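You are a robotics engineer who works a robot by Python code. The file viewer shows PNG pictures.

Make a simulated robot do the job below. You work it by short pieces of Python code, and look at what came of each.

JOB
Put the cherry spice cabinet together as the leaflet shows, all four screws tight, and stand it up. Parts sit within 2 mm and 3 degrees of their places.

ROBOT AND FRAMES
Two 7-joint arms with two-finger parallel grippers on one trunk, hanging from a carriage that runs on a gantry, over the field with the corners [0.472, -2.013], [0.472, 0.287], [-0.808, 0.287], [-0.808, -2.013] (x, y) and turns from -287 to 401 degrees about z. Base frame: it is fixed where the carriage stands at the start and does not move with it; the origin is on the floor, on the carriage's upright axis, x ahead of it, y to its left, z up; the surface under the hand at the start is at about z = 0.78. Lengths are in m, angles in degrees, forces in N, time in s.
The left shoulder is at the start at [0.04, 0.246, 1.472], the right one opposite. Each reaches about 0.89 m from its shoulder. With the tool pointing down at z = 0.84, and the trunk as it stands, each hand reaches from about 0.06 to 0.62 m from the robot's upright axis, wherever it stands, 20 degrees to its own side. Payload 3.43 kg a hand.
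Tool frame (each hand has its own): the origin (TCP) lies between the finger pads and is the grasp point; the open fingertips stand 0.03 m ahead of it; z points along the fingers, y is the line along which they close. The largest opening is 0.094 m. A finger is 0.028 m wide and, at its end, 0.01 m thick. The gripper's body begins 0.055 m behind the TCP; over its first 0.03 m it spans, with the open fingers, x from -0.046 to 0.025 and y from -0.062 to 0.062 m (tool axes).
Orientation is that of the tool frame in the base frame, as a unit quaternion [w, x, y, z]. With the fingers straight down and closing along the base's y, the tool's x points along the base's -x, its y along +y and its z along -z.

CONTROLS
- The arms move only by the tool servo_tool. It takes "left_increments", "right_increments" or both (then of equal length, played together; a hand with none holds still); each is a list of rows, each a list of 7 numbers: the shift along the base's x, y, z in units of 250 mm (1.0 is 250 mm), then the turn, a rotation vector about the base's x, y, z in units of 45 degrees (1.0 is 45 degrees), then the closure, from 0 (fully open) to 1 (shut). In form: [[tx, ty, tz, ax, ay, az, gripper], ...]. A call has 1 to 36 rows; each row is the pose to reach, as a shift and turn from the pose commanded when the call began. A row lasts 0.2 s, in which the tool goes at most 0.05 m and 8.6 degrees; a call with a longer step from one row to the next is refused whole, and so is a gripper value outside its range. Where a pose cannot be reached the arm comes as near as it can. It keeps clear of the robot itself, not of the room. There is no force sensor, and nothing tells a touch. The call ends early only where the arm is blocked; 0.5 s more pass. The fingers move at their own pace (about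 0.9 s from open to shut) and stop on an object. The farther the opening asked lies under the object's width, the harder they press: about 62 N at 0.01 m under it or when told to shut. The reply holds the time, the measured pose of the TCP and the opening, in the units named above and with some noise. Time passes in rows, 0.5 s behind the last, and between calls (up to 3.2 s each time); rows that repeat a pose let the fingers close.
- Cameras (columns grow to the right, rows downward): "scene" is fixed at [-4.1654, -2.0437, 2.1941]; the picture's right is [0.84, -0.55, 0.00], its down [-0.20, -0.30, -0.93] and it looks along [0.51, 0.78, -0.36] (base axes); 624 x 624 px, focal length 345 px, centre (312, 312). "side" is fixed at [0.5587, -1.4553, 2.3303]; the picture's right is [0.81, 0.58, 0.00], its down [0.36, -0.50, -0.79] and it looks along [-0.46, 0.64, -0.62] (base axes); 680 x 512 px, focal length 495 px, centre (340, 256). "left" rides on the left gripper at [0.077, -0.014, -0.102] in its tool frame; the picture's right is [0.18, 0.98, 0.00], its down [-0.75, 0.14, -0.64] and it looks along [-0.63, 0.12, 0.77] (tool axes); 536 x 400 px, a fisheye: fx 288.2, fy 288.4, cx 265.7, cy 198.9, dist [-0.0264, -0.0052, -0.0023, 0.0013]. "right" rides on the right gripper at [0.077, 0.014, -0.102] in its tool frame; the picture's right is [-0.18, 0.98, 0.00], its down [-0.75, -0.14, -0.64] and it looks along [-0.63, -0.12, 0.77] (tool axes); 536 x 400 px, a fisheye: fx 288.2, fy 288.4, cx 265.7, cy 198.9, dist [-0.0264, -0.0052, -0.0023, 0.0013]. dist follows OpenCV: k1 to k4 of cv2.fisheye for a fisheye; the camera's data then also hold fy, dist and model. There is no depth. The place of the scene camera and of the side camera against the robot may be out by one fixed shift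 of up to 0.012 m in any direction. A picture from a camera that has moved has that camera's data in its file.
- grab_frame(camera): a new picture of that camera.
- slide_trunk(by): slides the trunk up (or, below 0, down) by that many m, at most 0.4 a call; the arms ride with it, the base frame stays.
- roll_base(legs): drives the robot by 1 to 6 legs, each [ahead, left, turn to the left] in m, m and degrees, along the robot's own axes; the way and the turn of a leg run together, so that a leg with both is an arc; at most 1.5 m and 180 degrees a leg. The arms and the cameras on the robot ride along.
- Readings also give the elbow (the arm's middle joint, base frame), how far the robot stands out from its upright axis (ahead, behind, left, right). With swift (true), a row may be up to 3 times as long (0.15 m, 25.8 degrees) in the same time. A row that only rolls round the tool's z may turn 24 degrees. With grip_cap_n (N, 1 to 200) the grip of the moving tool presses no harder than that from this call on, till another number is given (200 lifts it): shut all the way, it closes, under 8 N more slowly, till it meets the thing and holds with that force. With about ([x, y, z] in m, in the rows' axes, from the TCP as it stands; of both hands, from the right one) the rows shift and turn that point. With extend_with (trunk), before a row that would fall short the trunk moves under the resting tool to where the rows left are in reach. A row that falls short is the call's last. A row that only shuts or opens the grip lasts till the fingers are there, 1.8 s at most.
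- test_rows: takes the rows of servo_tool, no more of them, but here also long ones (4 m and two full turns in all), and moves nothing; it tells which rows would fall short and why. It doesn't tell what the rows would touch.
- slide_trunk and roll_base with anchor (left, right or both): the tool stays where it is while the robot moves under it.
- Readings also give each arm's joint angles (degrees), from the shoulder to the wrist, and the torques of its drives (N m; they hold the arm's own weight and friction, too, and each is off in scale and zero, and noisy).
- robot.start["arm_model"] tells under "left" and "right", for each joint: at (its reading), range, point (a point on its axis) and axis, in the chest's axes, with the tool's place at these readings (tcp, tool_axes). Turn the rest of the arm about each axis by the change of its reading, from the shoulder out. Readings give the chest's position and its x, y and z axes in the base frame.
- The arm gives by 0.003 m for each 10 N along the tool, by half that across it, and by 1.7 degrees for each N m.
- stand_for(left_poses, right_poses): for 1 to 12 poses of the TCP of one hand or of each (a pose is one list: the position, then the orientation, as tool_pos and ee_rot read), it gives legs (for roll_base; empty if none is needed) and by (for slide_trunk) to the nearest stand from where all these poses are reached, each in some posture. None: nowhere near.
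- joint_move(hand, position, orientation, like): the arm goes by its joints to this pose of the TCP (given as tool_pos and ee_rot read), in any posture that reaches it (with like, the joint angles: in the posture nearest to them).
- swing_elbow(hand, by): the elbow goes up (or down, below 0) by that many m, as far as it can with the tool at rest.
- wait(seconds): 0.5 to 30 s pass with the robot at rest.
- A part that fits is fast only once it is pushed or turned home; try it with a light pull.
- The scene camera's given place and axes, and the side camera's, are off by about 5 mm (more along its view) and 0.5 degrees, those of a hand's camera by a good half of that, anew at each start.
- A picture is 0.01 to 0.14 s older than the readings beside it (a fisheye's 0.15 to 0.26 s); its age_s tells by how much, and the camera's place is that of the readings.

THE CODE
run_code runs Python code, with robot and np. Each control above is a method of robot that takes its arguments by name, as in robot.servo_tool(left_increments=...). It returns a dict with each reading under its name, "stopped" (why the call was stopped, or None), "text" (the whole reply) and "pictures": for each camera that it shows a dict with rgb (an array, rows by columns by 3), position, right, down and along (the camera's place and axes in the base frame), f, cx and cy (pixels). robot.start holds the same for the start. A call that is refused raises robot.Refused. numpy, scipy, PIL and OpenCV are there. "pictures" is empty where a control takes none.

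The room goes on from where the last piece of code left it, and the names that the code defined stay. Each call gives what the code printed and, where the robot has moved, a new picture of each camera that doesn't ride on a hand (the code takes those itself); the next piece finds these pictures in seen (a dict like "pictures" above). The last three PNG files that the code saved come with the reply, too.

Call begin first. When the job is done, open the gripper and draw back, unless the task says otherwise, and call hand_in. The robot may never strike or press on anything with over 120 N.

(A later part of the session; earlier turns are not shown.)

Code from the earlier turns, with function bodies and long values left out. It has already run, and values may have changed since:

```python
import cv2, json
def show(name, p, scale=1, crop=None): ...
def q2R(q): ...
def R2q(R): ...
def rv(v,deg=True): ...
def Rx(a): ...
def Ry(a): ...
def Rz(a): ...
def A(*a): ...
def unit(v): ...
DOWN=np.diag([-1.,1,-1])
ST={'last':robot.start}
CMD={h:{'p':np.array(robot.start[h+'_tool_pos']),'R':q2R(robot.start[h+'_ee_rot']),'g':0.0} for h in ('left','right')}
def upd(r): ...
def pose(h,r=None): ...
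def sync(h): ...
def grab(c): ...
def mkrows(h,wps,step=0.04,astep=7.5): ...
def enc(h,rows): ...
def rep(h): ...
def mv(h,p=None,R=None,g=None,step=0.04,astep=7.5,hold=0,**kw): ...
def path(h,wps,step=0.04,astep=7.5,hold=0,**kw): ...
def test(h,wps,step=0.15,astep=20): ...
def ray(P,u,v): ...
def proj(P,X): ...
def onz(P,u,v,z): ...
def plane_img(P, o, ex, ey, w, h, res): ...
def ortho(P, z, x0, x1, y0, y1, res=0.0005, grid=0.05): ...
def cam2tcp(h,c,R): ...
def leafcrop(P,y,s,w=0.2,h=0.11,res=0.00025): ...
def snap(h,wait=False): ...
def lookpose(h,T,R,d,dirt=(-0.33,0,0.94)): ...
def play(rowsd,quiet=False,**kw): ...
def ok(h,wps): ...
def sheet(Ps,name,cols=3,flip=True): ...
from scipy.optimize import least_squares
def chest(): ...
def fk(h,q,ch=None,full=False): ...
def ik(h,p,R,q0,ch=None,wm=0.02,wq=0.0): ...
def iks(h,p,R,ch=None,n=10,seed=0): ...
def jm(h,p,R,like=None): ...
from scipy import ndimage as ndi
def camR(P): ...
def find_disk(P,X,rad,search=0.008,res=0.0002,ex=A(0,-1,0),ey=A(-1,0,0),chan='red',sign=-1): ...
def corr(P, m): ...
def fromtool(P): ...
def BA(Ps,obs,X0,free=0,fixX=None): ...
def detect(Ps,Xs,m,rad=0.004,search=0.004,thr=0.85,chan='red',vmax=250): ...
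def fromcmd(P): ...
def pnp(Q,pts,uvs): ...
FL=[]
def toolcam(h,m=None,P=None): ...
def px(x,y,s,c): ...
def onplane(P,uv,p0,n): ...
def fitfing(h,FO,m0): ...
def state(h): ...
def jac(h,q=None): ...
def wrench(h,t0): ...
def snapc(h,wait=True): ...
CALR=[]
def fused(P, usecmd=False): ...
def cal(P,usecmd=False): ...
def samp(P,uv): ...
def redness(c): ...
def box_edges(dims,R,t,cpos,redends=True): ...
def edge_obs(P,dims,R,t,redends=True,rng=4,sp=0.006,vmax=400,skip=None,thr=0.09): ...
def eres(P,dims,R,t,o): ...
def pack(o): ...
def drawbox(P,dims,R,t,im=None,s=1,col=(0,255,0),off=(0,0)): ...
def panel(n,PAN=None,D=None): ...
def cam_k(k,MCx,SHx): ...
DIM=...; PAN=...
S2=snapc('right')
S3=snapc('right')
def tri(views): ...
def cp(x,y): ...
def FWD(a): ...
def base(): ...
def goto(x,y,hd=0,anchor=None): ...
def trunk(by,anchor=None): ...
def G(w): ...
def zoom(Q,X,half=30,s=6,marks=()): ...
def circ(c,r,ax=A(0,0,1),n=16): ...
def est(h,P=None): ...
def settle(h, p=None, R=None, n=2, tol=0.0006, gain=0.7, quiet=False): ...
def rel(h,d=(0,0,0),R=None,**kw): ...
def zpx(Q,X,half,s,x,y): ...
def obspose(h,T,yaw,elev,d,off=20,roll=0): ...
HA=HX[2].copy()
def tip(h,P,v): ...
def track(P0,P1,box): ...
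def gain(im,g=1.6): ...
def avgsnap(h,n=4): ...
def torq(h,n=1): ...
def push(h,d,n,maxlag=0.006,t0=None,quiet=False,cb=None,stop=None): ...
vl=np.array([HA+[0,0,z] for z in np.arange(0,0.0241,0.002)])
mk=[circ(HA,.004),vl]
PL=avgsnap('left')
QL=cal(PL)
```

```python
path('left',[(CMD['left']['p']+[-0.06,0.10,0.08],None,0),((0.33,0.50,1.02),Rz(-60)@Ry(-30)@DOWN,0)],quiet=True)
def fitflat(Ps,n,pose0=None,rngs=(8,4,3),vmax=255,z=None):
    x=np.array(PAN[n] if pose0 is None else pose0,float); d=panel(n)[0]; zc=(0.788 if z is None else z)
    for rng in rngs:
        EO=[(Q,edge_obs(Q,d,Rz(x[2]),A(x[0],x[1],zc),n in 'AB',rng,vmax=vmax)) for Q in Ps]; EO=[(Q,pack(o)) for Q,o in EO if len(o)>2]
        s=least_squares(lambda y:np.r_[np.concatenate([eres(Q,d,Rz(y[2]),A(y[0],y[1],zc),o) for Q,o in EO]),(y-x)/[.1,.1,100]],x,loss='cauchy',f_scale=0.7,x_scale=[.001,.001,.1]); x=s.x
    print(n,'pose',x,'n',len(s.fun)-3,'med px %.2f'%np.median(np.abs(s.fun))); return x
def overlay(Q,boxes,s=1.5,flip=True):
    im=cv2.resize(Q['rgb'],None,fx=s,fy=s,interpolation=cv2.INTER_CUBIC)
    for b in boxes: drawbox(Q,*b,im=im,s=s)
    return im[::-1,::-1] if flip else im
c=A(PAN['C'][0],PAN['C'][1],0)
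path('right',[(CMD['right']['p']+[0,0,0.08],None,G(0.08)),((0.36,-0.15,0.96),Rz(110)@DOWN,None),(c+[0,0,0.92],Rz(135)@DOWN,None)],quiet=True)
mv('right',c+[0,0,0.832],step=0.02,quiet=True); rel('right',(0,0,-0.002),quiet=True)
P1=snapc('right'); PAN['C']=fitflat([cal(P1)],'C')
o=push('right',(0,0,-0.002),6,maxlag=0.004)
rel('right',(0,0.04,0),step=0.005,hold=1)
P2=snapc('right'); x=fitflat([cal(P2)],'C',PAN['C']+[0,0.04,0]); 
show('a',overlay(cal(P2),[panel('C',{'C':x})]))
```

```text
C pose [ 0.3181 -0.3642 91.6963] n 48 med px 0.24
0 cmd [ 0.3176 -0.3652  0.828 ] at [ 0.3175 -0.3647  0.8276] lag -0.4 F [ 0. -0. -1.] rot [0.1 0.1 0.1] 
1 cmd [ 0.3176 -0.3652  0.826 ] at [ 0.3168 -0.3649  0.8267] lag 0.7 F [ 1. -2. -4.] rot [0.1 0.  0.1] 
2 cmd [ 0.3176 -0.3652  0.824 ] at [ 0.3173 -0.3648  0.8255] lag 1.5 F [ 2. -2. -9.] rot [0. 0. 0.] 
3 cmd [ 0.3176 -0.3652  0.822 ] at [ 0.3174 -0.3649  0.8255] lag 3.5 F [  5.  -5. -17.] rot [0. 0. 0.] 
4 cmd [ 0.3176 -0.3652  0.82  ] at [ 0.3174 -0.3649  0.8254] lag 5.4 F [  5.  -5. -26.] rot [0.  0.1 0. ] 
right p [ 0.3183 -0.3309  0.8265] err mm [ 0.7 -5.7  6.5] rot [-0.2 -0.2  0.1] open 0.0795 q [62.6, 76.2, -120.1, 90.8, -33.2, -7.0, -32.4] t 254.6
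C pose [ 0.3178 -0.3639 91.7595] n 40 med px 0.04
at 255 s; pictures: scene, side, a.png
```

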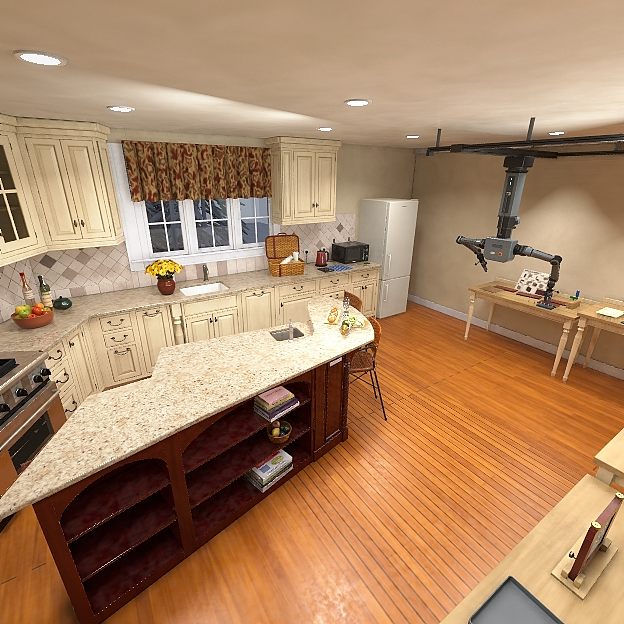

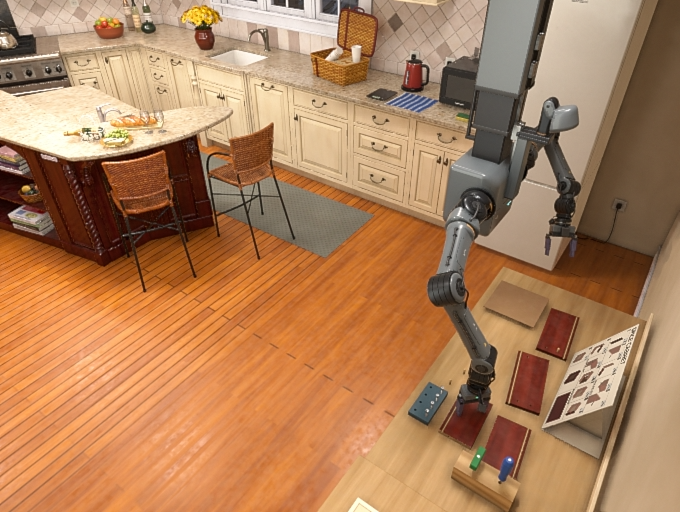

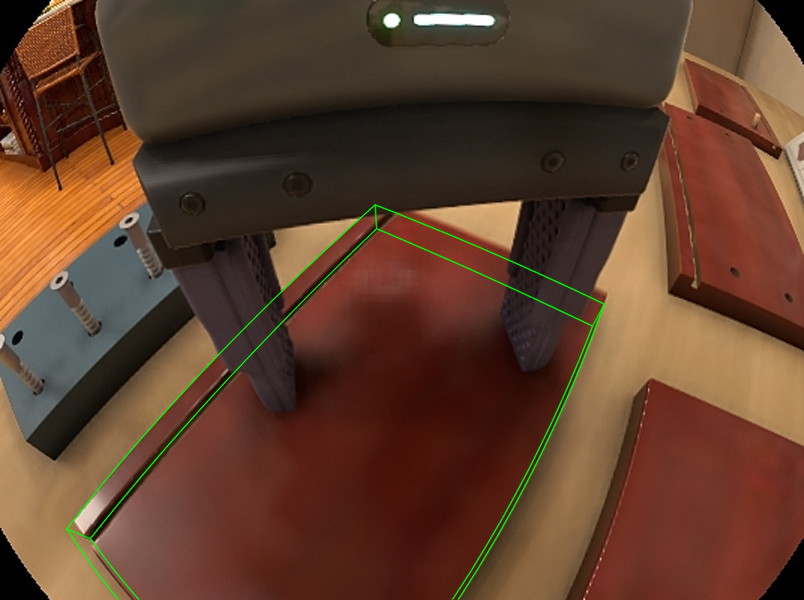

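```python
p=pose('right')[0]; mv('right',A(p[0],p[1],0.828),step=0.005,quiet=True); rel('right',(0,0,0.06),quiet=True)
mv('right',(0.30,-0.42,0.99),Rz(90)@DOWN,G(0.07),hold=1); P1=snapc('right')
PAN['C']=fitflat([cal(P1)],'C',PAN['C']+[0,0.005,0])
Q=cal(S3,1)
def s3(x,y): return A(535-((x+.5)/2-.5),399-(130+(y+.5)/2-.5))
for n,a in [('rack bl',(350,409)),('rack br',(645,362))]: print(n,onz(Q,*s3(*a),0.78))
S0=seen['side']
print('key top',tri([(Q,s3(530,165)),(robot.start['pictures']['side'],px(295,649,3,(380,240)))]))
print('blue top',tri([(Q,s3(350,84)),(robot.start['pictures']['side'],px(389,659,3,(380,240)))]))
show('a',overlay(cal(P1),[panel('C'),panel('D')],1.3))
```

```text
right p [ 0.299  -0.4223  0.9887] err mm [-1.  -2.3 -1.3] rot [ 0.1 -0.1  0.1] open 0.069 q [75.9, 100.1, -103.8, 98.3, -62.1, -1.4, -2.6] t 258.4
C pose [ 0.3177 -0.3596 91.8098] n 79 med px 0.15
rack bl [ 0.5574 -0.5169  0.78  ]
rack br [ 0.3683 -0.5183  0.78  ]
key top (array([ 0.4269, -0.5486,  0.9167]), [1.6, 0.6])
blue top (array([ 0.5104, -0.5443,  0.9764]), [2.2, 0.8])
at 259 s; pictures: scene, side, a.png
```

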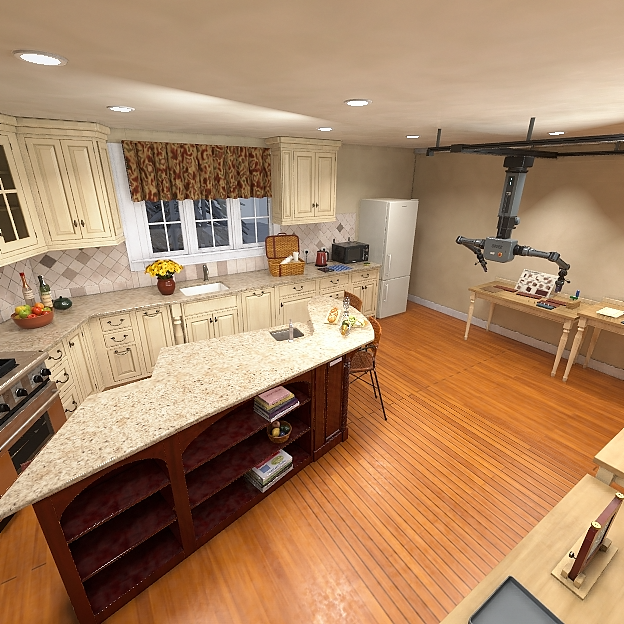

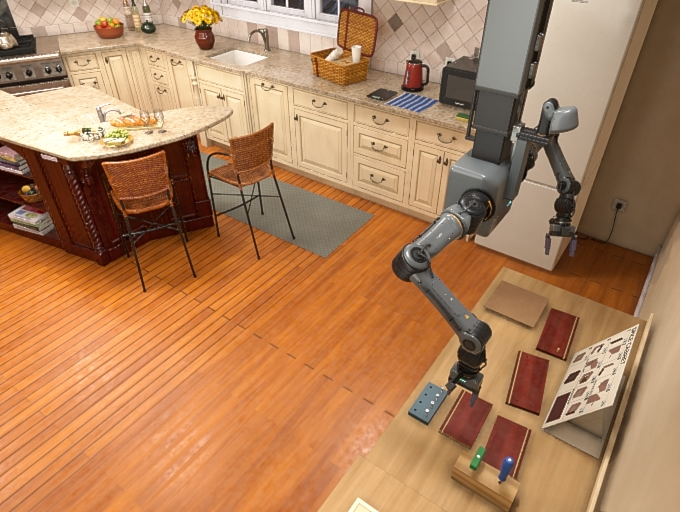

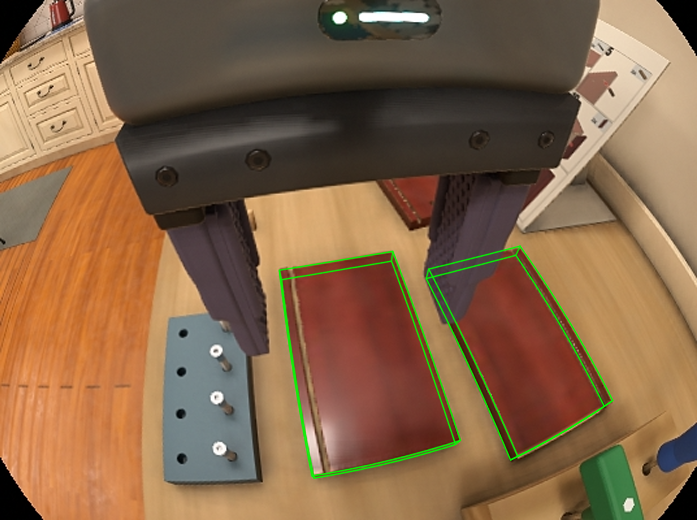

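```python
def pusher(pz,ang,half,gap=0.0,z=0.8135,lat=0.0):
    # panel pose pz; push direction = panel yaw + ang
    a=pz[2]+ang; u=Rz(a)@A(1,0,0); v=Rz(a)@A(0,1,0)
    return A(pz[0],pz[1],z)-u*(half+0.014+gap)+v*lat,Rz(a)@DOWN
hl=DIM['LT']/2
p,R=pusher(PAN['C'],0,hl,0.008)
path('right',[(p+[0,0,0.1],R,G(0.07)),(p+[0,0,0.03],R,None)],quiet=True); mv('right',p,step=0.01)
path('right',[pusher([0.315,-0.27,91.8],0,hl)+(None,)],step=0.008)
P1=snapc('right'); PAN['C']=fitflat([cal(P1)],'C',[0.315,-0.27,91.8]); im1=overlay(cal(P1),[panel('C')],1)
path('right',[pusher(w,0,hl)+(None,) for w in ([0.3125,-0.22,96],[0.306,-0.17,100])],step=0.008)
P1=snapc('right'); PAN['C']=fitflat([cal(P1)],'C',[0.306,-0.17,100]); im2=overlay(cal(P1),[panel('C')],1)
show('a',np.hstack([im1,im2]))
```

```text
right p [ 0.3231 -0.4843  0.8137] err mm [ 1.5 -0.2  0.2] rot [ 0.  -0.3 -0. ] open 0.069 q [56.2, 71.2, -119.7, 58.6, -28.7, 17.5, -0.8] t 261.8
right p [ 0.3162 -0.3862  0.8134] err mm [-2.5  0.3 -0.1] rot [ 0.  -0.3 -0. ] open 0.069 q [57.3, 75.8, -116.2, 80.2, -31.4, 0.7, 5.0] t 264.7
C pose [ 0.3156 -0.2691 91.4457] n 7 med px 0.06
right p [ 0.3263 -0.2832  0.8137] err mm [0.1 1.6 0.2] rot [-0.1 -0.3 -0. ] open 0.0692 q [61.5, 72.6, -119.2, 94.1, -33.7, -11.8, 7.6] t 268.4
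C pose [ 0.3017 -0.1677 97.5404] n 11 med px 0.31
at 269 s; pictures: scene, side, a.png
```

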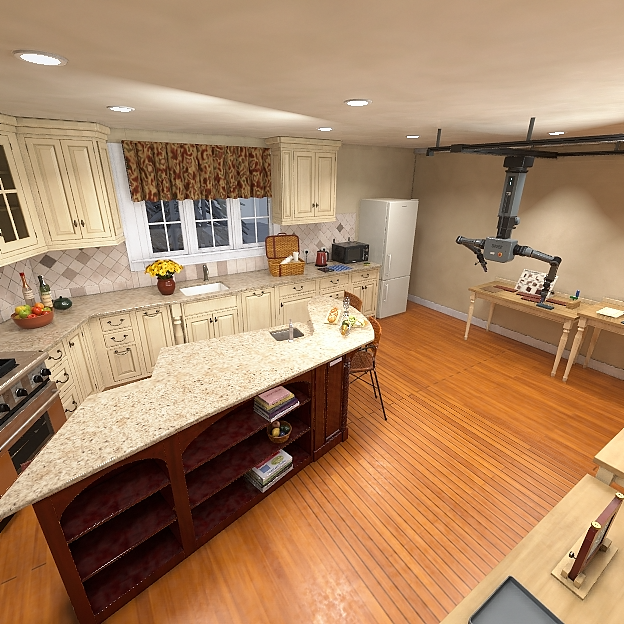

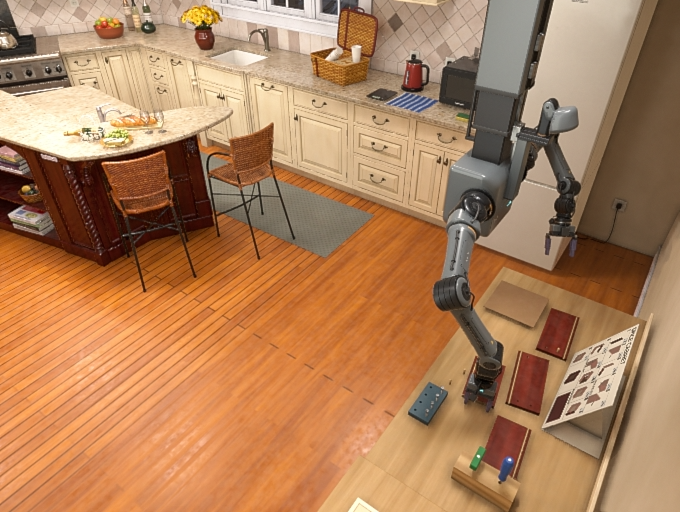

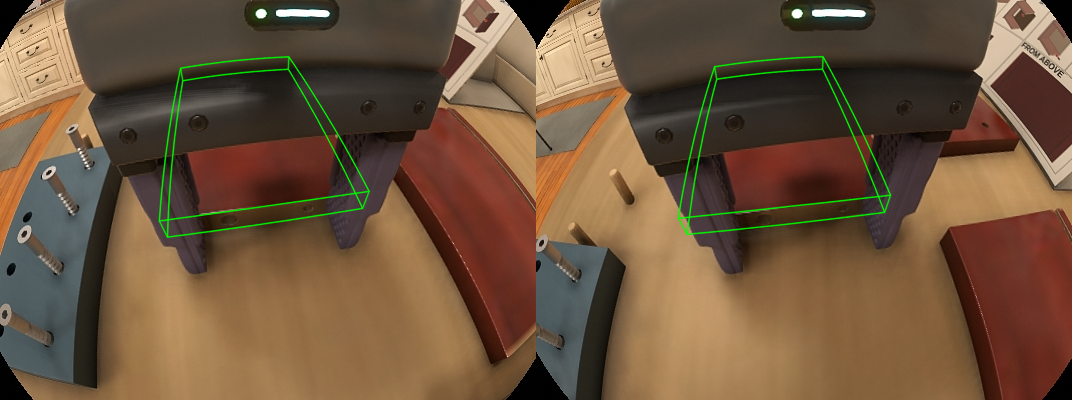

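```python
def lookpanel(h,n,guess,yaw,z=0.97,back=0.02,g=None):
    R=Rz(yaw)@DOWN; p=A(guess[0],guess[1],z)+R@A(back,0,0)
    mv(h,p,R,g,quiet=True,hold=1); P=snapc(h); PAN[n]=fitflat([cal(P)],n,guess,rngs=(12,6,3)); return P
rel('right',(0.001,-0.005,0),quiet=True); rel('right',(0,0,0.08),quiet=True)
P=lookpanel('right','C',[0.306,-0.17,100],100,g=0); im1=overlay(cal(P),[panel('C')],1)
c0=PAN['C'].copy()
assert abs(c0[0]-0.306)<0.008 and abs(c0[2]-100)<3
p,R=pusher(c0,0,hl,0.008)
path('right',[(p+[0,0,0.08],R,G(0.07)),(p+[0,0,0.03],R,None)],quiet=True); mv('right',p,step=0.01,quiet=True)
path('right',[pusher(w,0,hl)+(None,) for w in ([0.290,-0.08,100],[0.2815,-0.03,96],[0.278,0.02,90])],step=0.008)
rel('right',(0,-0.005,0),quiet=True); rel('right',(0,0,0.08),quiet=True)
P=lookpanel('right','C',[0.278,0.02,90],110,g=0); im2=overlay(cal(P),[panel('C')],1)
show('a',np.hstack([im1,im2]))
```

```text
C pose [ 0.3055 -0.1695 99.6701] n 70 med px 0.15
right p [ 0.2763 -0.0947  0.8134] err mm [-1.7  1.9 -0.1] rot [0. 0. 0.] open 0.0701 q [55.4, 58.7, -116.9, 111.7, -38.8, -34.9, 40.5] t 281.0
C pose [ 0.28    0.0214 89.7892] n 60 med px 0.23
at 285 s; pictures: scene, side, a.png
```

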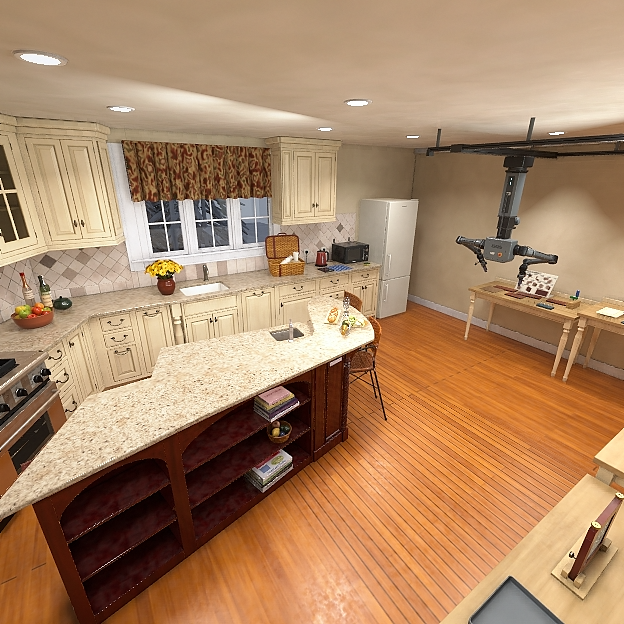

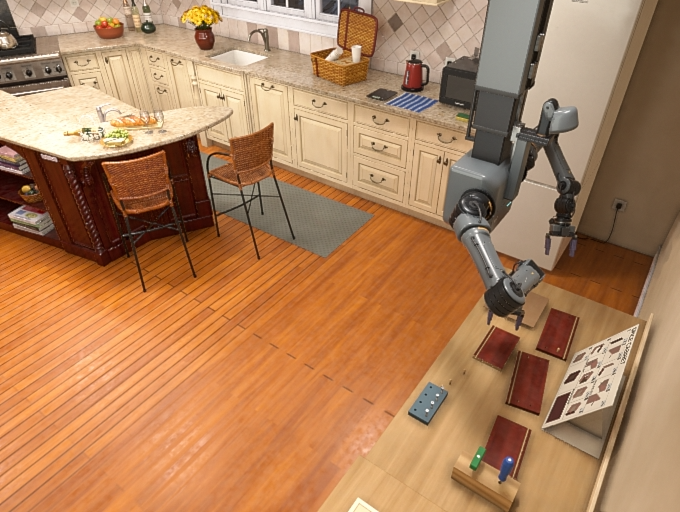

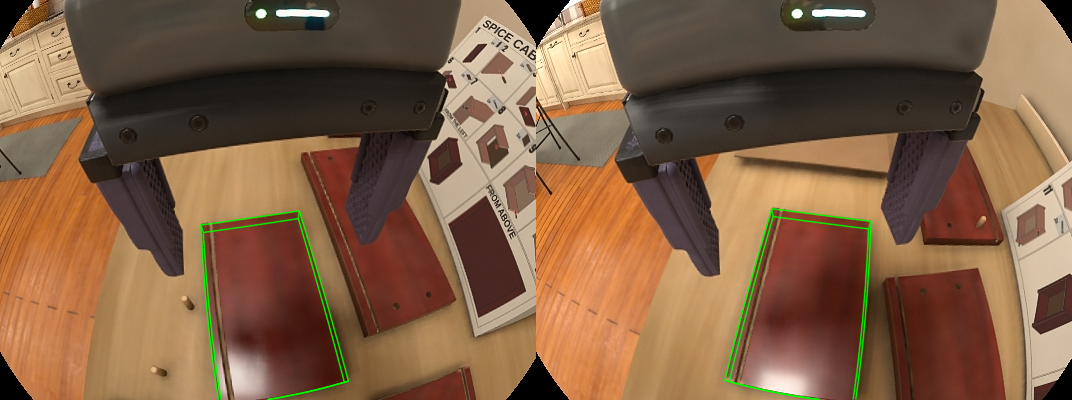

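```python
ims=[ortho(cal(Pk),0.78,0.085,0.135,-0.2,0.2,0.0004,0.01)[:, :] for Pk in (P,CALR[8],FL[0])]
for Pk in (P,CALR[8],FL[0],S2,CALR[4]):
    Q=cal(Pk); xs=np.arange(0.09,0.13,0.0002); res=[]
    for y in np.arange(-0.3,0.31,0.1):
        X=np.stack([np.tile(xs,(5,1)),np.tile((y+np.arange(-2,3)*0.004)[:,None],(1,len(xs))),np.full((5,len(xs)),0.78)],-1)
        c=samp(Q,proj(Q,X)).mean(0); rd=ndi.gaussian_filter1d(redness(c),3); g=-np.gradient(rd); j=g.argmax()
        res.append(round(xs[j],4) if rd[:20].mean()-rd[-20:].mean()>0.08 else None)
    print(Q['position'],res)
```

```text
[ 0.2955 -0.0821  1.0691] [None, None, None, np.float64(0.1058), None, np.float64(0.1064), None]
[ 0.3058 -0.2218  1.0763] [None, None, None, None, None, np.float64(0.1062), np.float64(0.106)]
[0.2315 0.1359 1.023 ] [None, None, None, np.float64(0.1062), np.float64(0.1058), None, None]
[ 0.354  -0.3147  0.9972] [np.float64(0.1074), np.float64(0.1074), None, np.float64(0.1072), np.float64(0.1074), None, np.float64(0.1076)]
[ 0.3113 -0.283   1.0227] [None, np.float64(0.1068), np.float64(0.1068), np.float64(0.1072), None, None, None]
at 285 s; pictures: none, as the robot has not moved
```

```python
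mv('right',(0.42,-0.02,1.0),Rz(150)@DOWN,0,quiet=True)
goto(-0.12,0.22)
R=Rz(180)@DOWN
jm('right',(0.33,0.015,0.92),R,ST['last']['right_joint angles'])
P=snapc('right'); PAN['C']=fitflat([cal(P)],'C'); PAN['B']=fitflat([cal(P)],'B')
p=A(PAN['C'][0]+0.06+0.014+0.003,0.0145,0.835)
mv('right',p,step=0.02,quiet=True); rel('right',(0,0,-0.002),quiet=True); settle('right',p-[0,0,.002],n=1)
o=push('right',(0,0,-0.004),5,maxlag=0.003,quiet=True); print(o[-1])
assert o[-1][1]<0.003
path('right',[pusher([0.120,0.0145,90],90,0.06)+(None,)],step=0.007)
rel('right',(0.005,0,0),quiet=True); rel('right',(0,0,0.08),quiet=True)
P=lookpanel('right','C',[0.12,0.021,90],150,back=0.04); show('a',overlay(cal(P),[panel('C')],1))
```

```text
base [-0.1191  0.2231 -0.1   ] chest [-0.1192, 0.2218, 1.3933] [('left', array([0.1705, 0.5232, 1.0205])), ('right', array([0.2624, 0.0023, 0.9983]))]
right p [0.3296 0.0141 0.9185] err mm [-0.4 -0.9 -1.5] rot [ 0.1 -0.   0. ] open 0.0938 q [80.0, 35.8, -114.0, 94.7, -60.7, -10.3, -32.0] t 290.5
C pose [ 0.2814  0.0213 89.8885] n 46 med px 0.17
B pose [  0.4433  -0.071  100.1537] n 38 med px 0.07
  settle right [ 0.7  0.4 -0.2] [-0.08 -0.02  0.03]
  settle right [ 0.4 -0.1 -0.2] [-0.09 -0.03  0.05]
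(array([0.3584, 0.0159, 0.8128]), np.float64(-7.383729040255638e-05), array([-1.9519, -1.1861,  2.1023,  0.1822, -0.5137,  0.0155]))
right p [0.1929 0.0135 0.8133] err mm [-1.1 -1.  -0.2] rot [ 0.1 -0.   0. ] open 0.0938 q [64.5, 38.8, -120.3, 102.2, -46.8, -28.2, -32.1] t 302.8
C pose [ 0.1202  0.0202 90.1096] n 61 med px 0.27
at 306 s; pictures: scene, side, a.png
```

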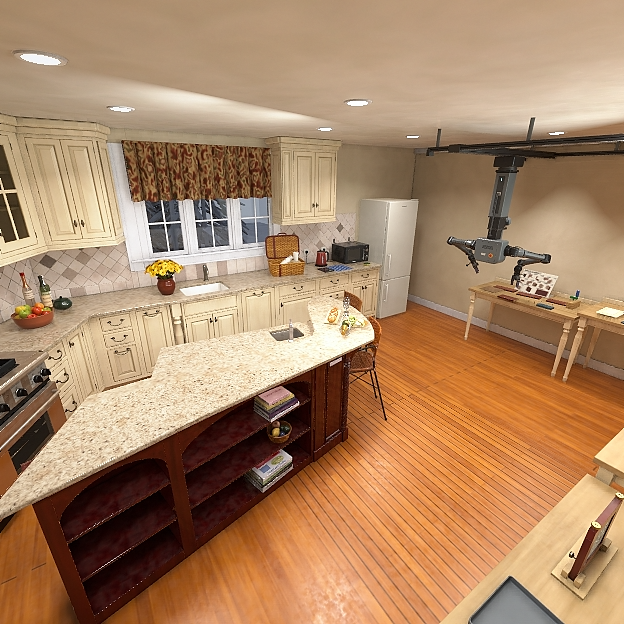

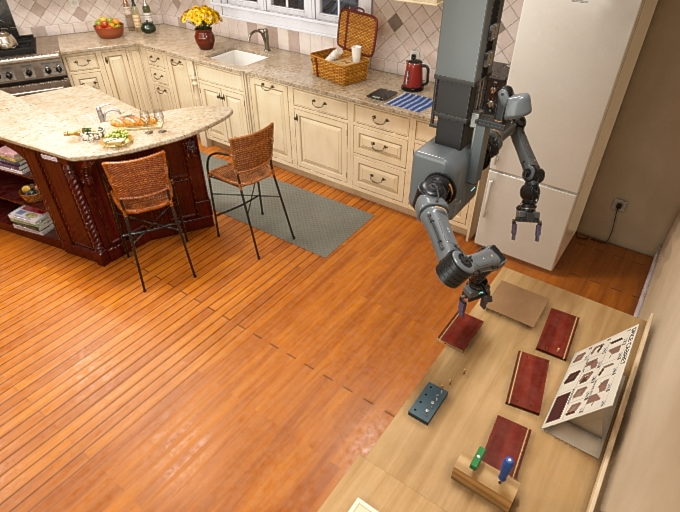

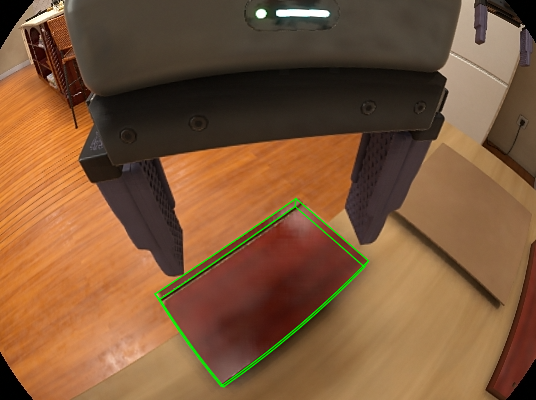

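```python
mv('right',(0.25,-0.10,1.06),Rz(150)@DOWN,0,quiet=True)
goto(-0.50,-0.10); trunk(-0.11)
pk=A(0.1065-0.030-0.004,0.0202,0.788)
for p,R in [(pk-[0.08,0,0],FWD(90)),(pk,FWD(90)),(A(0.05,-0.05,0.92),FWD(180))]:
    print(p,[(np.round(q).astype(int).tolist(),round(m),e) for q,m,e in iks('left',p,R,n=6)])
print([(np.round(q).astype(int).tolist(),round(m),e) for q,m,e in iks('right',(0.08,-0.05,1.01),Rz(180)@DOWN,n=8)])
```

```text
base [-0.5053 -0.0948  0.2   ] chest [-0.5042, -0.0971, 1.3936] [('left', array([-0.2139,  0.2052,  1.0212])), ('right', array([-0.1356, -0.4145,  1.0606]))]
chest [-0.5034, -0.097, 1.2865] [('left', array([-0.2147,  0.2055,  0.9123])), ('right', array([-0.1348, -0.414 ,  0.9507]))]
[-0.0075  0.0202  0.788 ] [([-5, 6, -39, 75, 41, 16, 106], 29, array([-0.4689,  0.1676,  0.9468]))]
[0.0725 0.0202 0.788 ] [([7, 3, -37, 62, 38, 16, 110], 26, array([-0.3985,  0.1463,  0.9527]))]
[ 0.05 -0.05  0.92] [([7, 6, -51, 89, 49, -6, 7], 29, array([-0.4039,  0.1628,  0.952 ]))]
[([103, -14, -127, 51, -65, 35, -22], 9, array([-0.1441, -0.2371,  1.3428]))]
at 314 s; pictures: scene, side
```

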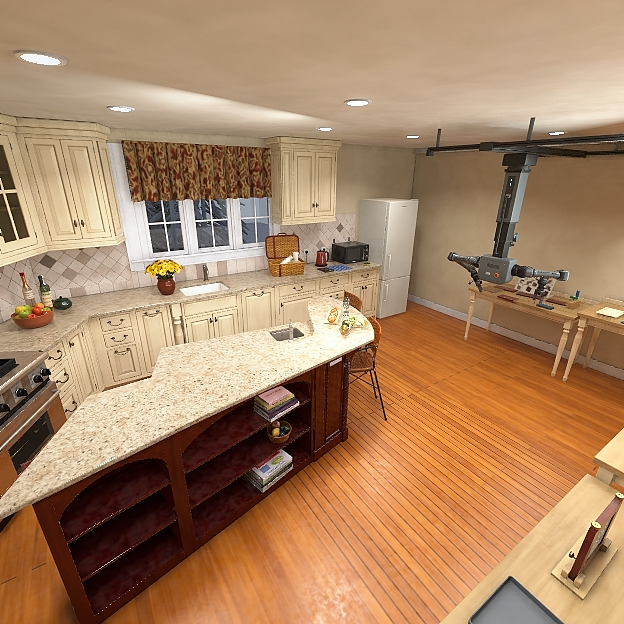

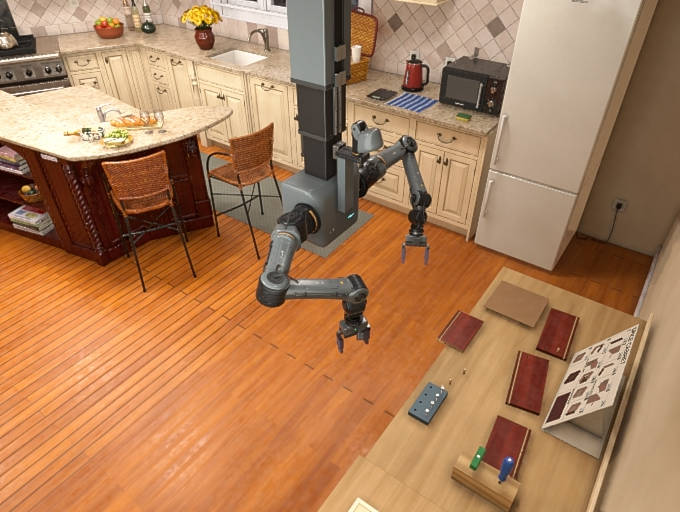

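```python
def bestq(h,p,R,q0=None):
    if q0 is None: return iks(h,p,R,n=8)[0][0]
    q,e,m=ik(h,np.array(p,float),R,q0); assert e<0.01,(q,e); return q
p=A(-0.12,0.10,0.85)
jm('left',p,FWD(90),bestq('left',p,FWD(90),[-5,6,-39,75,41,16,106]))
mv('left',pk-[0.06,0,0],g=G(0.05),hold=1)
P=snapc('left'); Q=cal(P)
x=fitflat([Q],'C'); 
show('a',overlay(Q,[panel('C')],1.3))
```

```text
left p [-0.1204  0.1006  0.8502] err mm [-0.4  0.6  0.2] rot [-0.1 -0.2  0.1] open 0.0937 q [-25.4, 23.7, -36.9, 105.3, 44.0, 12.6, 104.3] t 317.2
left p [0.0122 0.0204 0.7916] err mm [-0.3  0.2  3.6] rot [-0.1  0.1  0.3] open 0.05 q [-3.4, 4.5, -35.8, 74.0, 37.7, 16.1, 104.3] t 318.8
C pose [ 0.0094 -0.0092 83.7327] n 28 med px 0.23
at 319 s; pictures: scene, side, a.png
```

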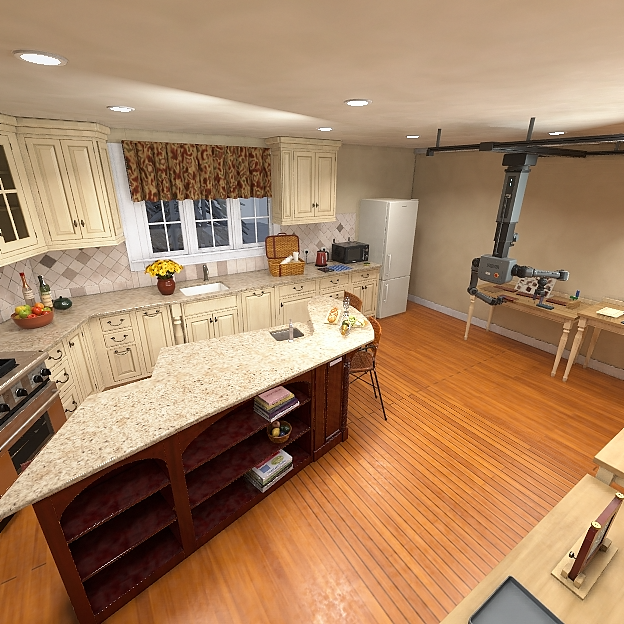

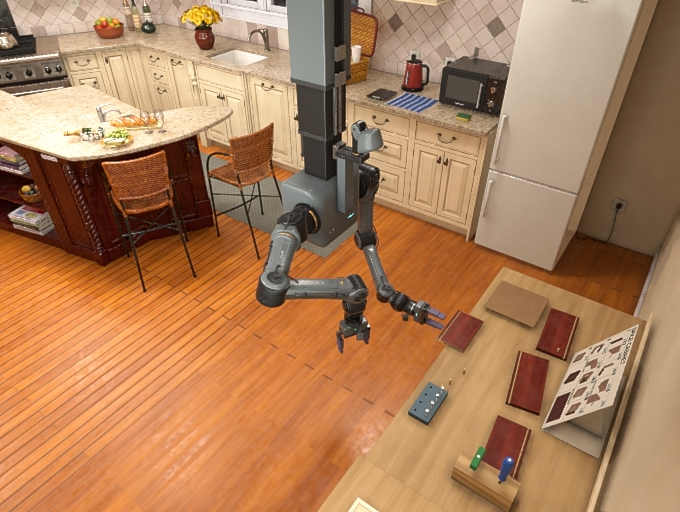

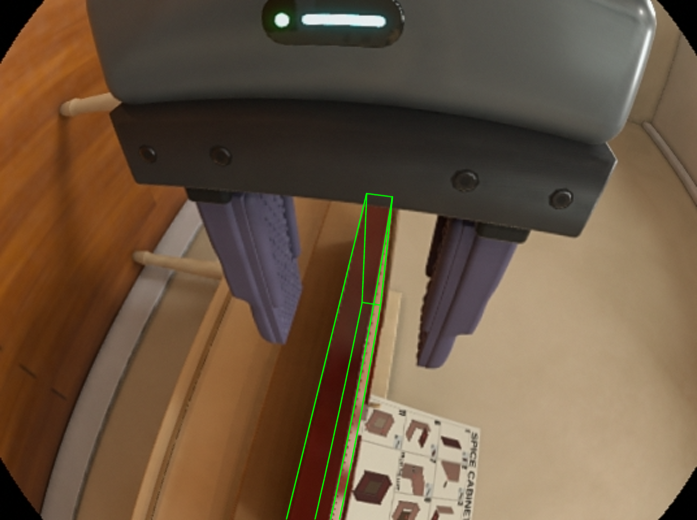

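```python
mv('left',pk,step=0.01,quiet=True); settle('left',pk,n=2)
mv('left',g=G(0.022),hold=1,quiet=True); mv('left',g=1,hold=4)
e,Re=est('left'); d,Rp,tp_=panel('C'); HELD={'left':('C',Re.T@Rp,Re.T@(tp_-e))}
rel('left',(0,0,0.03),step=0.005,hold=1)
P=snapc('left'); Q=cal(P)
def held(h,P=None):
    n,Rr,tr=HELD[h]; e,Re=est(h,P); return panel(n)[0],Re@Rr,e+Re@tr
show('a',overlay(Q,[held('left',P)],1.3))
```

```text
settle left [-0.2 -0.3 -1.5] [ 0.18 -0.07 -0.14]
  settle left [-0.4  0.8 -0.5] [ 0.12 -0.08 -0.09]
  settle left [-0.4  0.7 -0.5] [ 0.12 -0.09 -0.09]
left p [0.0732 0.0197 0.7884] err mm [ 1.1 -0.8  1.8] rot [-0.2  0.1  0.1] open 0.0202 q [5.5, 1.6, -34.1, 63.1, 35.3, 16.6, 106.9] t 326.3
left p [0.0712 0.0192 0.8167] err mm [-0.9 -1.3  0.1] rot [ 0.  -0.1  0.1] open 0.0202 q [3.9, 3.4, -34.6, 70.9, 35.1, 12.0, 104.2] t 328.6
at 329 s; pictures: scene, side, a.png
```

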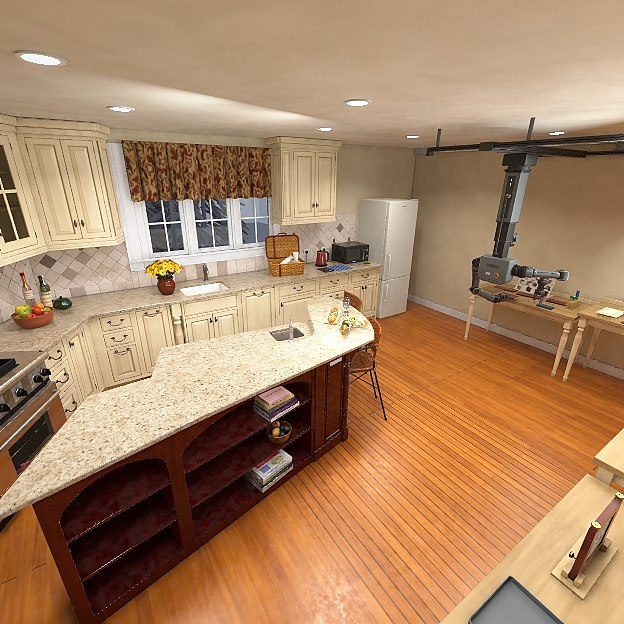

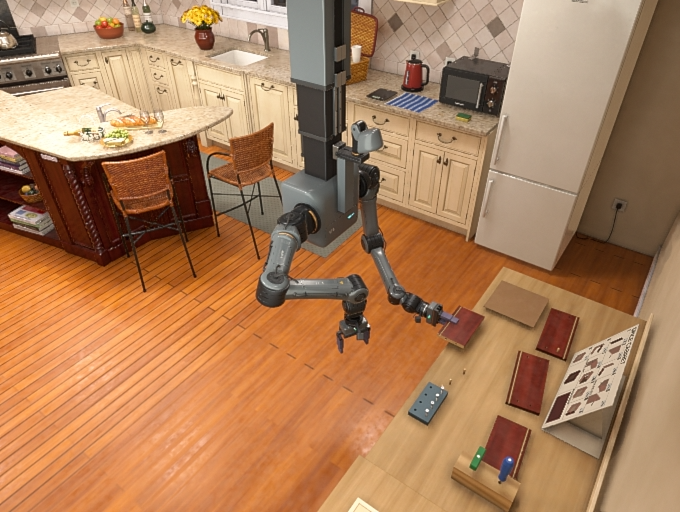

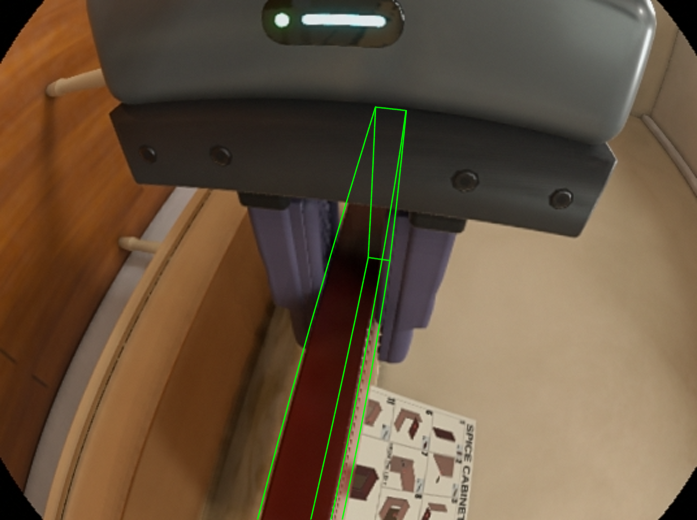

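```python
r=upd(robot.wait(seconds=1)); print(r['text'])
P=avgsnap('left'); T=toolcam('left',P=P)
mk=[np.array([[0.014,s*w/2,z] for z in np.arange(-0.03,0.0301,0.005)]) for s in (-1,1) for w in (0.0202,)]
show('a',gain(zoom(T,(0.014,0,0.01),70,5,mk),1.8))
```

```text
clock: 330.1
left_tool_pos: [0.071, 0.019, 0.8166]
left_ee_rot: [0.501, -0.5, 0.499, -0.5]
left_opening: 0.0202
left_joint angles: [3.9, 3.4, -34.6, 71.0, 35.1, 12.0, 104.2]
left_joint torques: [12.56, -4.47, 0.89, 10.75, 0.69, 1.61, 0.08]
left_elbow: [-0.4153, 0.1506, 0.9487]
right_tool_pos: [-0.135, -0.414, 0.9504]
right_ee_rot: [-0.001, 0.967, -0.256, 0.002]
right_opening: 0.0938
right_joint angles: [95.8, 65.7, -110.7, 124.4, -75.7, -6.8, -2.7]
right_joint torques: [13.07, -1.09, 7.81, 0.92, 0.09, 0.04, -0.01]
right_elbow: [-0.294, -0.6372, 1.2898]
trunk travel left (down, up): [-0.438, 0.343]
robot x, y, heading: [-0.5053, -0.0948, 0.2]
stands out: [0.605, 0.094, 0.325, 0.618]
chest position: [-0.5044, -0.097, 1.2848]
chest axes: [[1.0, 0.0036, -0.0002], [-0.0036, 1.0, 0.0], [0.0002, 0.0, 1.0]]
at 331 s; pictures: scene, side, a.png
```

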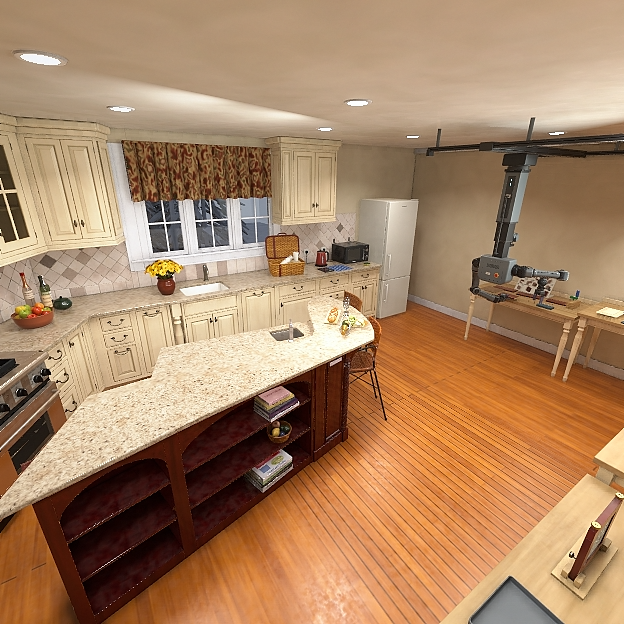

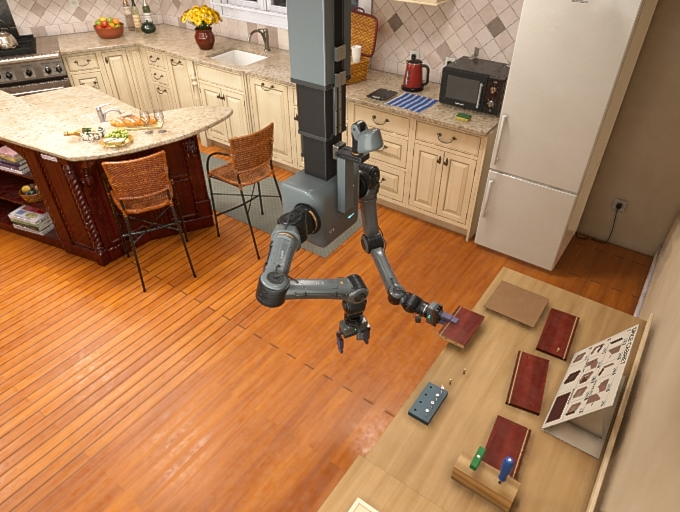

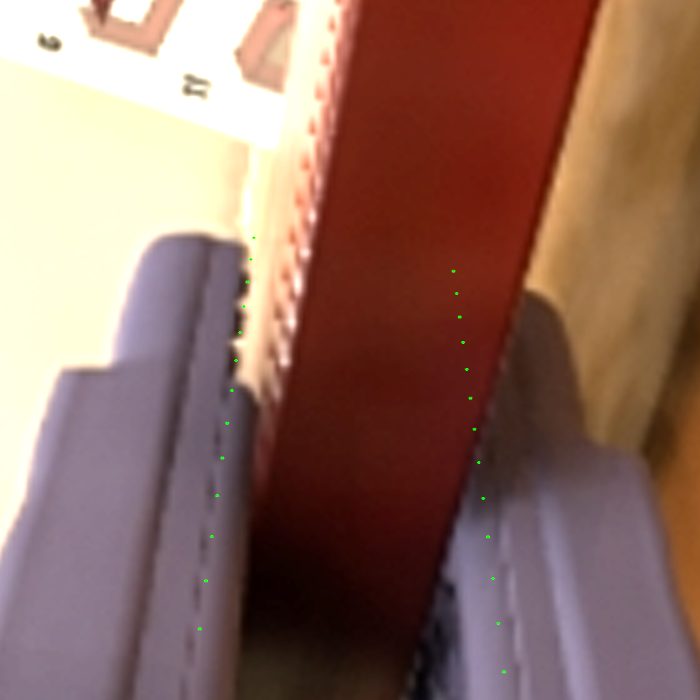

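```python
ch0=(A(0,0,0),np.eye(3))
qL=[7,6,-51,89,49,-6,7]; qR=[80,30,-114,95,-60,-10,-30]
for yaw in (0,-30,-50):
  for x,y,z in [(0.42,0.0,-0.45),(0.48,0.0,-0.45),(0.42,-0.08,-0.50),(0.42,0.05,-0.5),(0.5,-0.05,-0.5)]:
    RL=Rz(yaw)@FWD(180); pL=A(x,y,z); pR=pL+Rz(yaw)@A(0.028,0,0.068)
    a=ik('left',pL,RL,qL,ch0); b=ik('right',pR,Rz(180+yaw)@DOWN,qR,ch0)
    print(yaw,(x,y,z),np.round(a[0]).astype(int),'%.3f %d'%a[1:],np.round(b[0]).astype(int),'%.3f %d'%b[1:])
```

```text
0 (0.42, 0.0, -0.45) [-10  -1 -52  83  53  15   5] 0.000 22 [  94    5 -117   90  -63    4   -5] 0.000 20
0 (0.48, 0.0, -0.45) [ -1  -2 -52  75  53  10  10] 0.000 21 [  93    2 -117   75  -64    9  -15] 0.000 19
0 (0.42, -0.08, -0.5) [ -4 -18 -49  53  56  28  12] 0.000 5 [  87   17 -116   93  -63   -5  -15] 0.000 21
0 (0.42, 0.05, -0.5) [-11   2 -47  76  50  20  13] 0.000 25 [  84   -3 -114   76  -65    0   -9] 0.000 18
0 (0.5, -0.05, -0.5) [  6 -16 -48  47  55  21  18] 0.000 7 [  85    7 -115   69  -64    4  -26] 0.000 19
-30 (0.42, 0.0, -0.45) [ -1  23 -61  93  33  10  18] 0.000 45 [  95    7 -118   93  -63    3   25] 0.000 21
-30 (0.48, 0.0, -0.45) [  7  20 -60  86  30   8  23] 0.000 43 [  93    4 -117   78  -64    8   15] 0.000 19
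-30 (0.42, -0.08, -0.5) [  3   8 -65  72  37  16  19] 0.000 30 [  87   20 -116   95  -63   -6   15] 0.000 21
-30 (0.42, 0.05, -0.5) [ -2  25 -58  84  32  19  24] 0.000 47 [  85   -1 -115   79  -65    0   21] 0.000 19
-30 (0.5, -0.05, -0.5) [ 12   9 -64  65  34  15  27] 0.000 31 [  85   10 -115   72  -64    3    4] 0.000 19
-50 (0.42, 0.0, -0.45) [  5  31 -59  93  12  17  24] 0.000 51 [  95    9 -118   95  -63    3   46] 0.000 21
-50 (0.48, 0.0, -0.45) [ 12  27 -57  84   8  19  27] 0.000 50 [  93    6 -117   81  -64    7   36] 0.000 20
-50 (0.42, -0.08, -0.5) [  9  17 -66  75  16  21  22] 0.000 39 [  87   21 -116   97  -63   -6   35] 0.000 21
-50 (0.42, 0.05, -0.5) [  4  32 -58  83  12  28  26] 0.000 54 [  85    0 -115   82  -64   -1   42] 0.000 19
-50 (0.5, -0.05, -0.5) [ 18  16 -64  65  13  25  29] 0.000 38 [  85   11 -115   75  -64    2   25] 0.000 20
at 331 s; pictures: none, as the robot has not moved
```

```python
rel('left',(0,0,0.03),step=0.01,quiet=True)
trunk(0.12)
b=chest()[0]; pL=b+A(0.45,-0.02,-0.46); RL=Rz(-30)@FWD(180)
w=[(b+A(0.52,0.05,-0.44),FWD(130),None),(pL,RL,None)]
if ok('left',w): path('left',w,step=0.02,astep=5)
goto(-0.28,0.10)
P=snapc('left'); d,Rp,tp_=held('left',P); print(Rp,tp_)
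RR=Rz(150)@DOWN; up=Rp[:,0]*np.sign(Rp[2,0]); gp=tp_+Rp[:,1]*0.020+up*(DIM['LT']/2-0.035)
w=[(CMD['right']['p']*[1,1,0]+[0,0,gp[2]+0.10],None,0),(gp+[0,0,0.09],RR,0)]
if ok('right',w): path('right',w,hold=1)
P2=snapc('right'); show('a',overlay(cal(P2),[(d,Rp,tp_)],1.3))
```

```text
chest [-0.503, -0.0975, 1.404] [('left', array([0.0726, 0.0197, 0.9648])), ('right', array([-0.1368, -0.4144,  1.0702]))]
left p [-0.0557 -0.1166  0.9458] err mm [-2.7  0.9  1.8] rot [0.1 0.1 0.1] open 0.0202 q [10.4, 21.0, -72.9, 84.9, 41.4, 5.7, 26.6] t 338.7
base [-0.28    0.0929  0.2   ] chest [-0.2784, 0.0926, 1.4039] [('left', array([0.1699, 0.0749, 0.9465])), ('right', array([ 0.0885, -0.2252,  1.0701]))]
[[ 0.001  -0.8657 -0.5006]
 [-0.0011  0.5005 -0.8657]
 [ 1.      0.0014 -0.0005]] [0.2122 0.0517 0.946 ]
right p [0.1975 0.0637 1.1025] err mm [ 2.6  2.1 -1.1] rot [-0.  -0.   0.3] open 0.0938 q [99.7, 11.6, -109.9, 92.1, -71.8, 8.9, 20.2] t 344.6
at 345 s; pictures: scene, side, a.png
```

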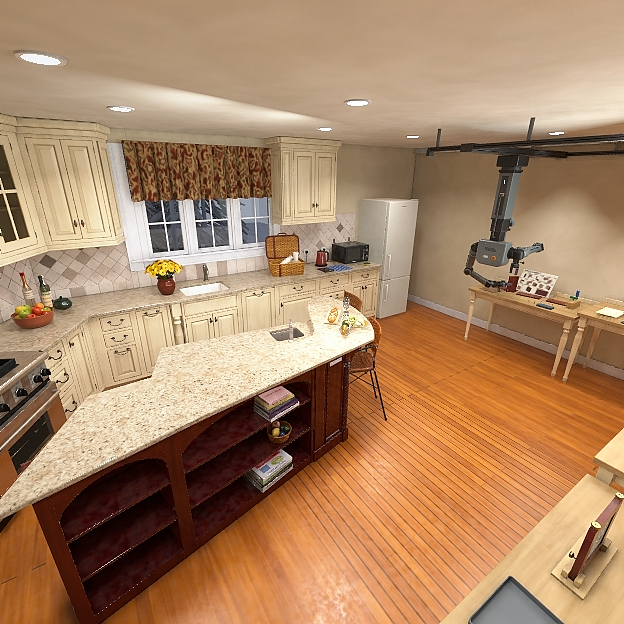

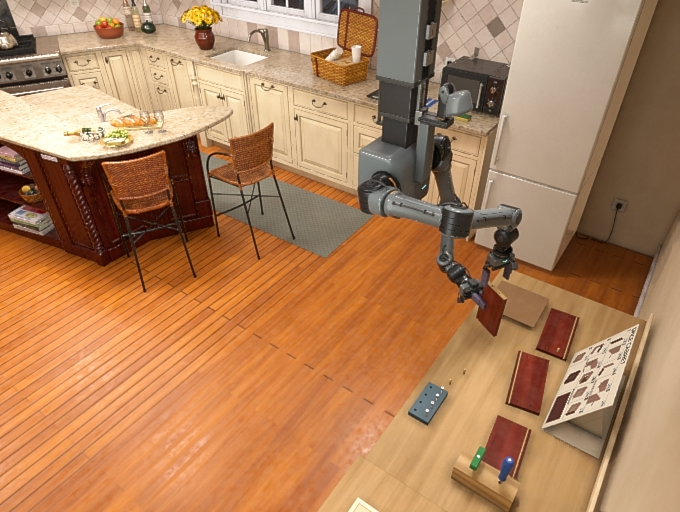

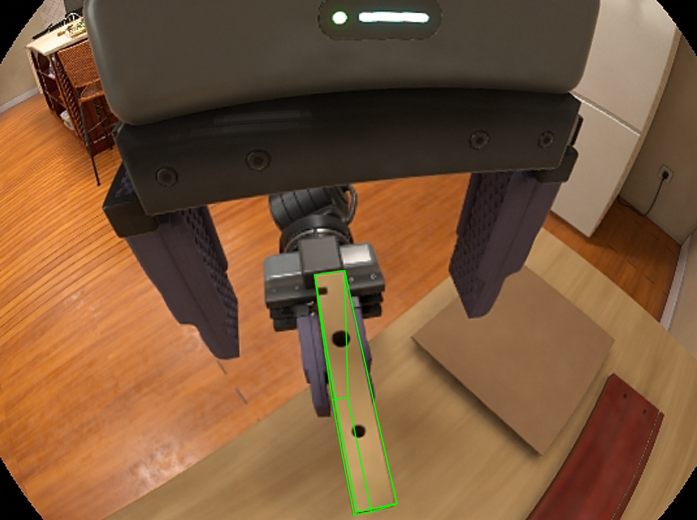

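```python
P2=avgsnap('right'); Q=cal(P2); ce=tp_+up*DIM['LT']/2
im=plane_img(Q,ce-Rp[:,1]*0.07+Rp[:,2]*0.015,Rp[:,1],-Rp[:,2],0.14,0.03,0.0001).copy()
for i in range(0,1401,100): cv2.line(im,(i,0),(i,15),(0,255,255))
for i in range(0,301,50): cv2.line(im,(0,i),(15,i),(0,255,255))
show('a',im)
mv('right',gp+[0,0,0.02],g=G(0.05),step=0.015,quiet=True); mv('right',gp,step=0.01,quiet=True); settle('right',gp,n=1)
mv('right',g=G(0.026),hold=1,quiet=True); mv('right',g=1,hold=4); rep('left')
P=snapc('left'); d,Rp,tp_=held('left',P); e,Re=est('right'); HELD['right']=('C',Re.T@Rp,Re.T@(tp_-e)); print(HELD['right'])
```

```text
settle right [-1.5 -2.6  0.2] [ 0.04 -0.04 -0.24]
  settle right [ 0.9  0.3 -0.2] [ 0.09  0.   -0.25]
right p [0.1938 0.0609 1.0145] err mm [-0.   1.1  0.8] rot [0.  0.1 0.2] open 0.02 q [91.6, 9.7, -115.5, 87.2, -65.0, 2.7, 17.8] t 352.5
left p [0.17   0.0751 0.9464] err mm [ 0.1  0.2 -0.1] rot [ 0.  -0.2  0.2] open 0.0202 q [10.4, 20.9, -72.9, 84.6, 41.5, 5.9, 26.8] t 352.5
('C', array([[ 0.0004, -1.    , -0.0017],
       [ 0.0017, -0.0017,  1.    ],
       [-1.    , -0.0004,  0.0017]]), array([ 0.02  , -0.0004,  0.0672]))
at 353 s; pictures: scene, side, a.png
```

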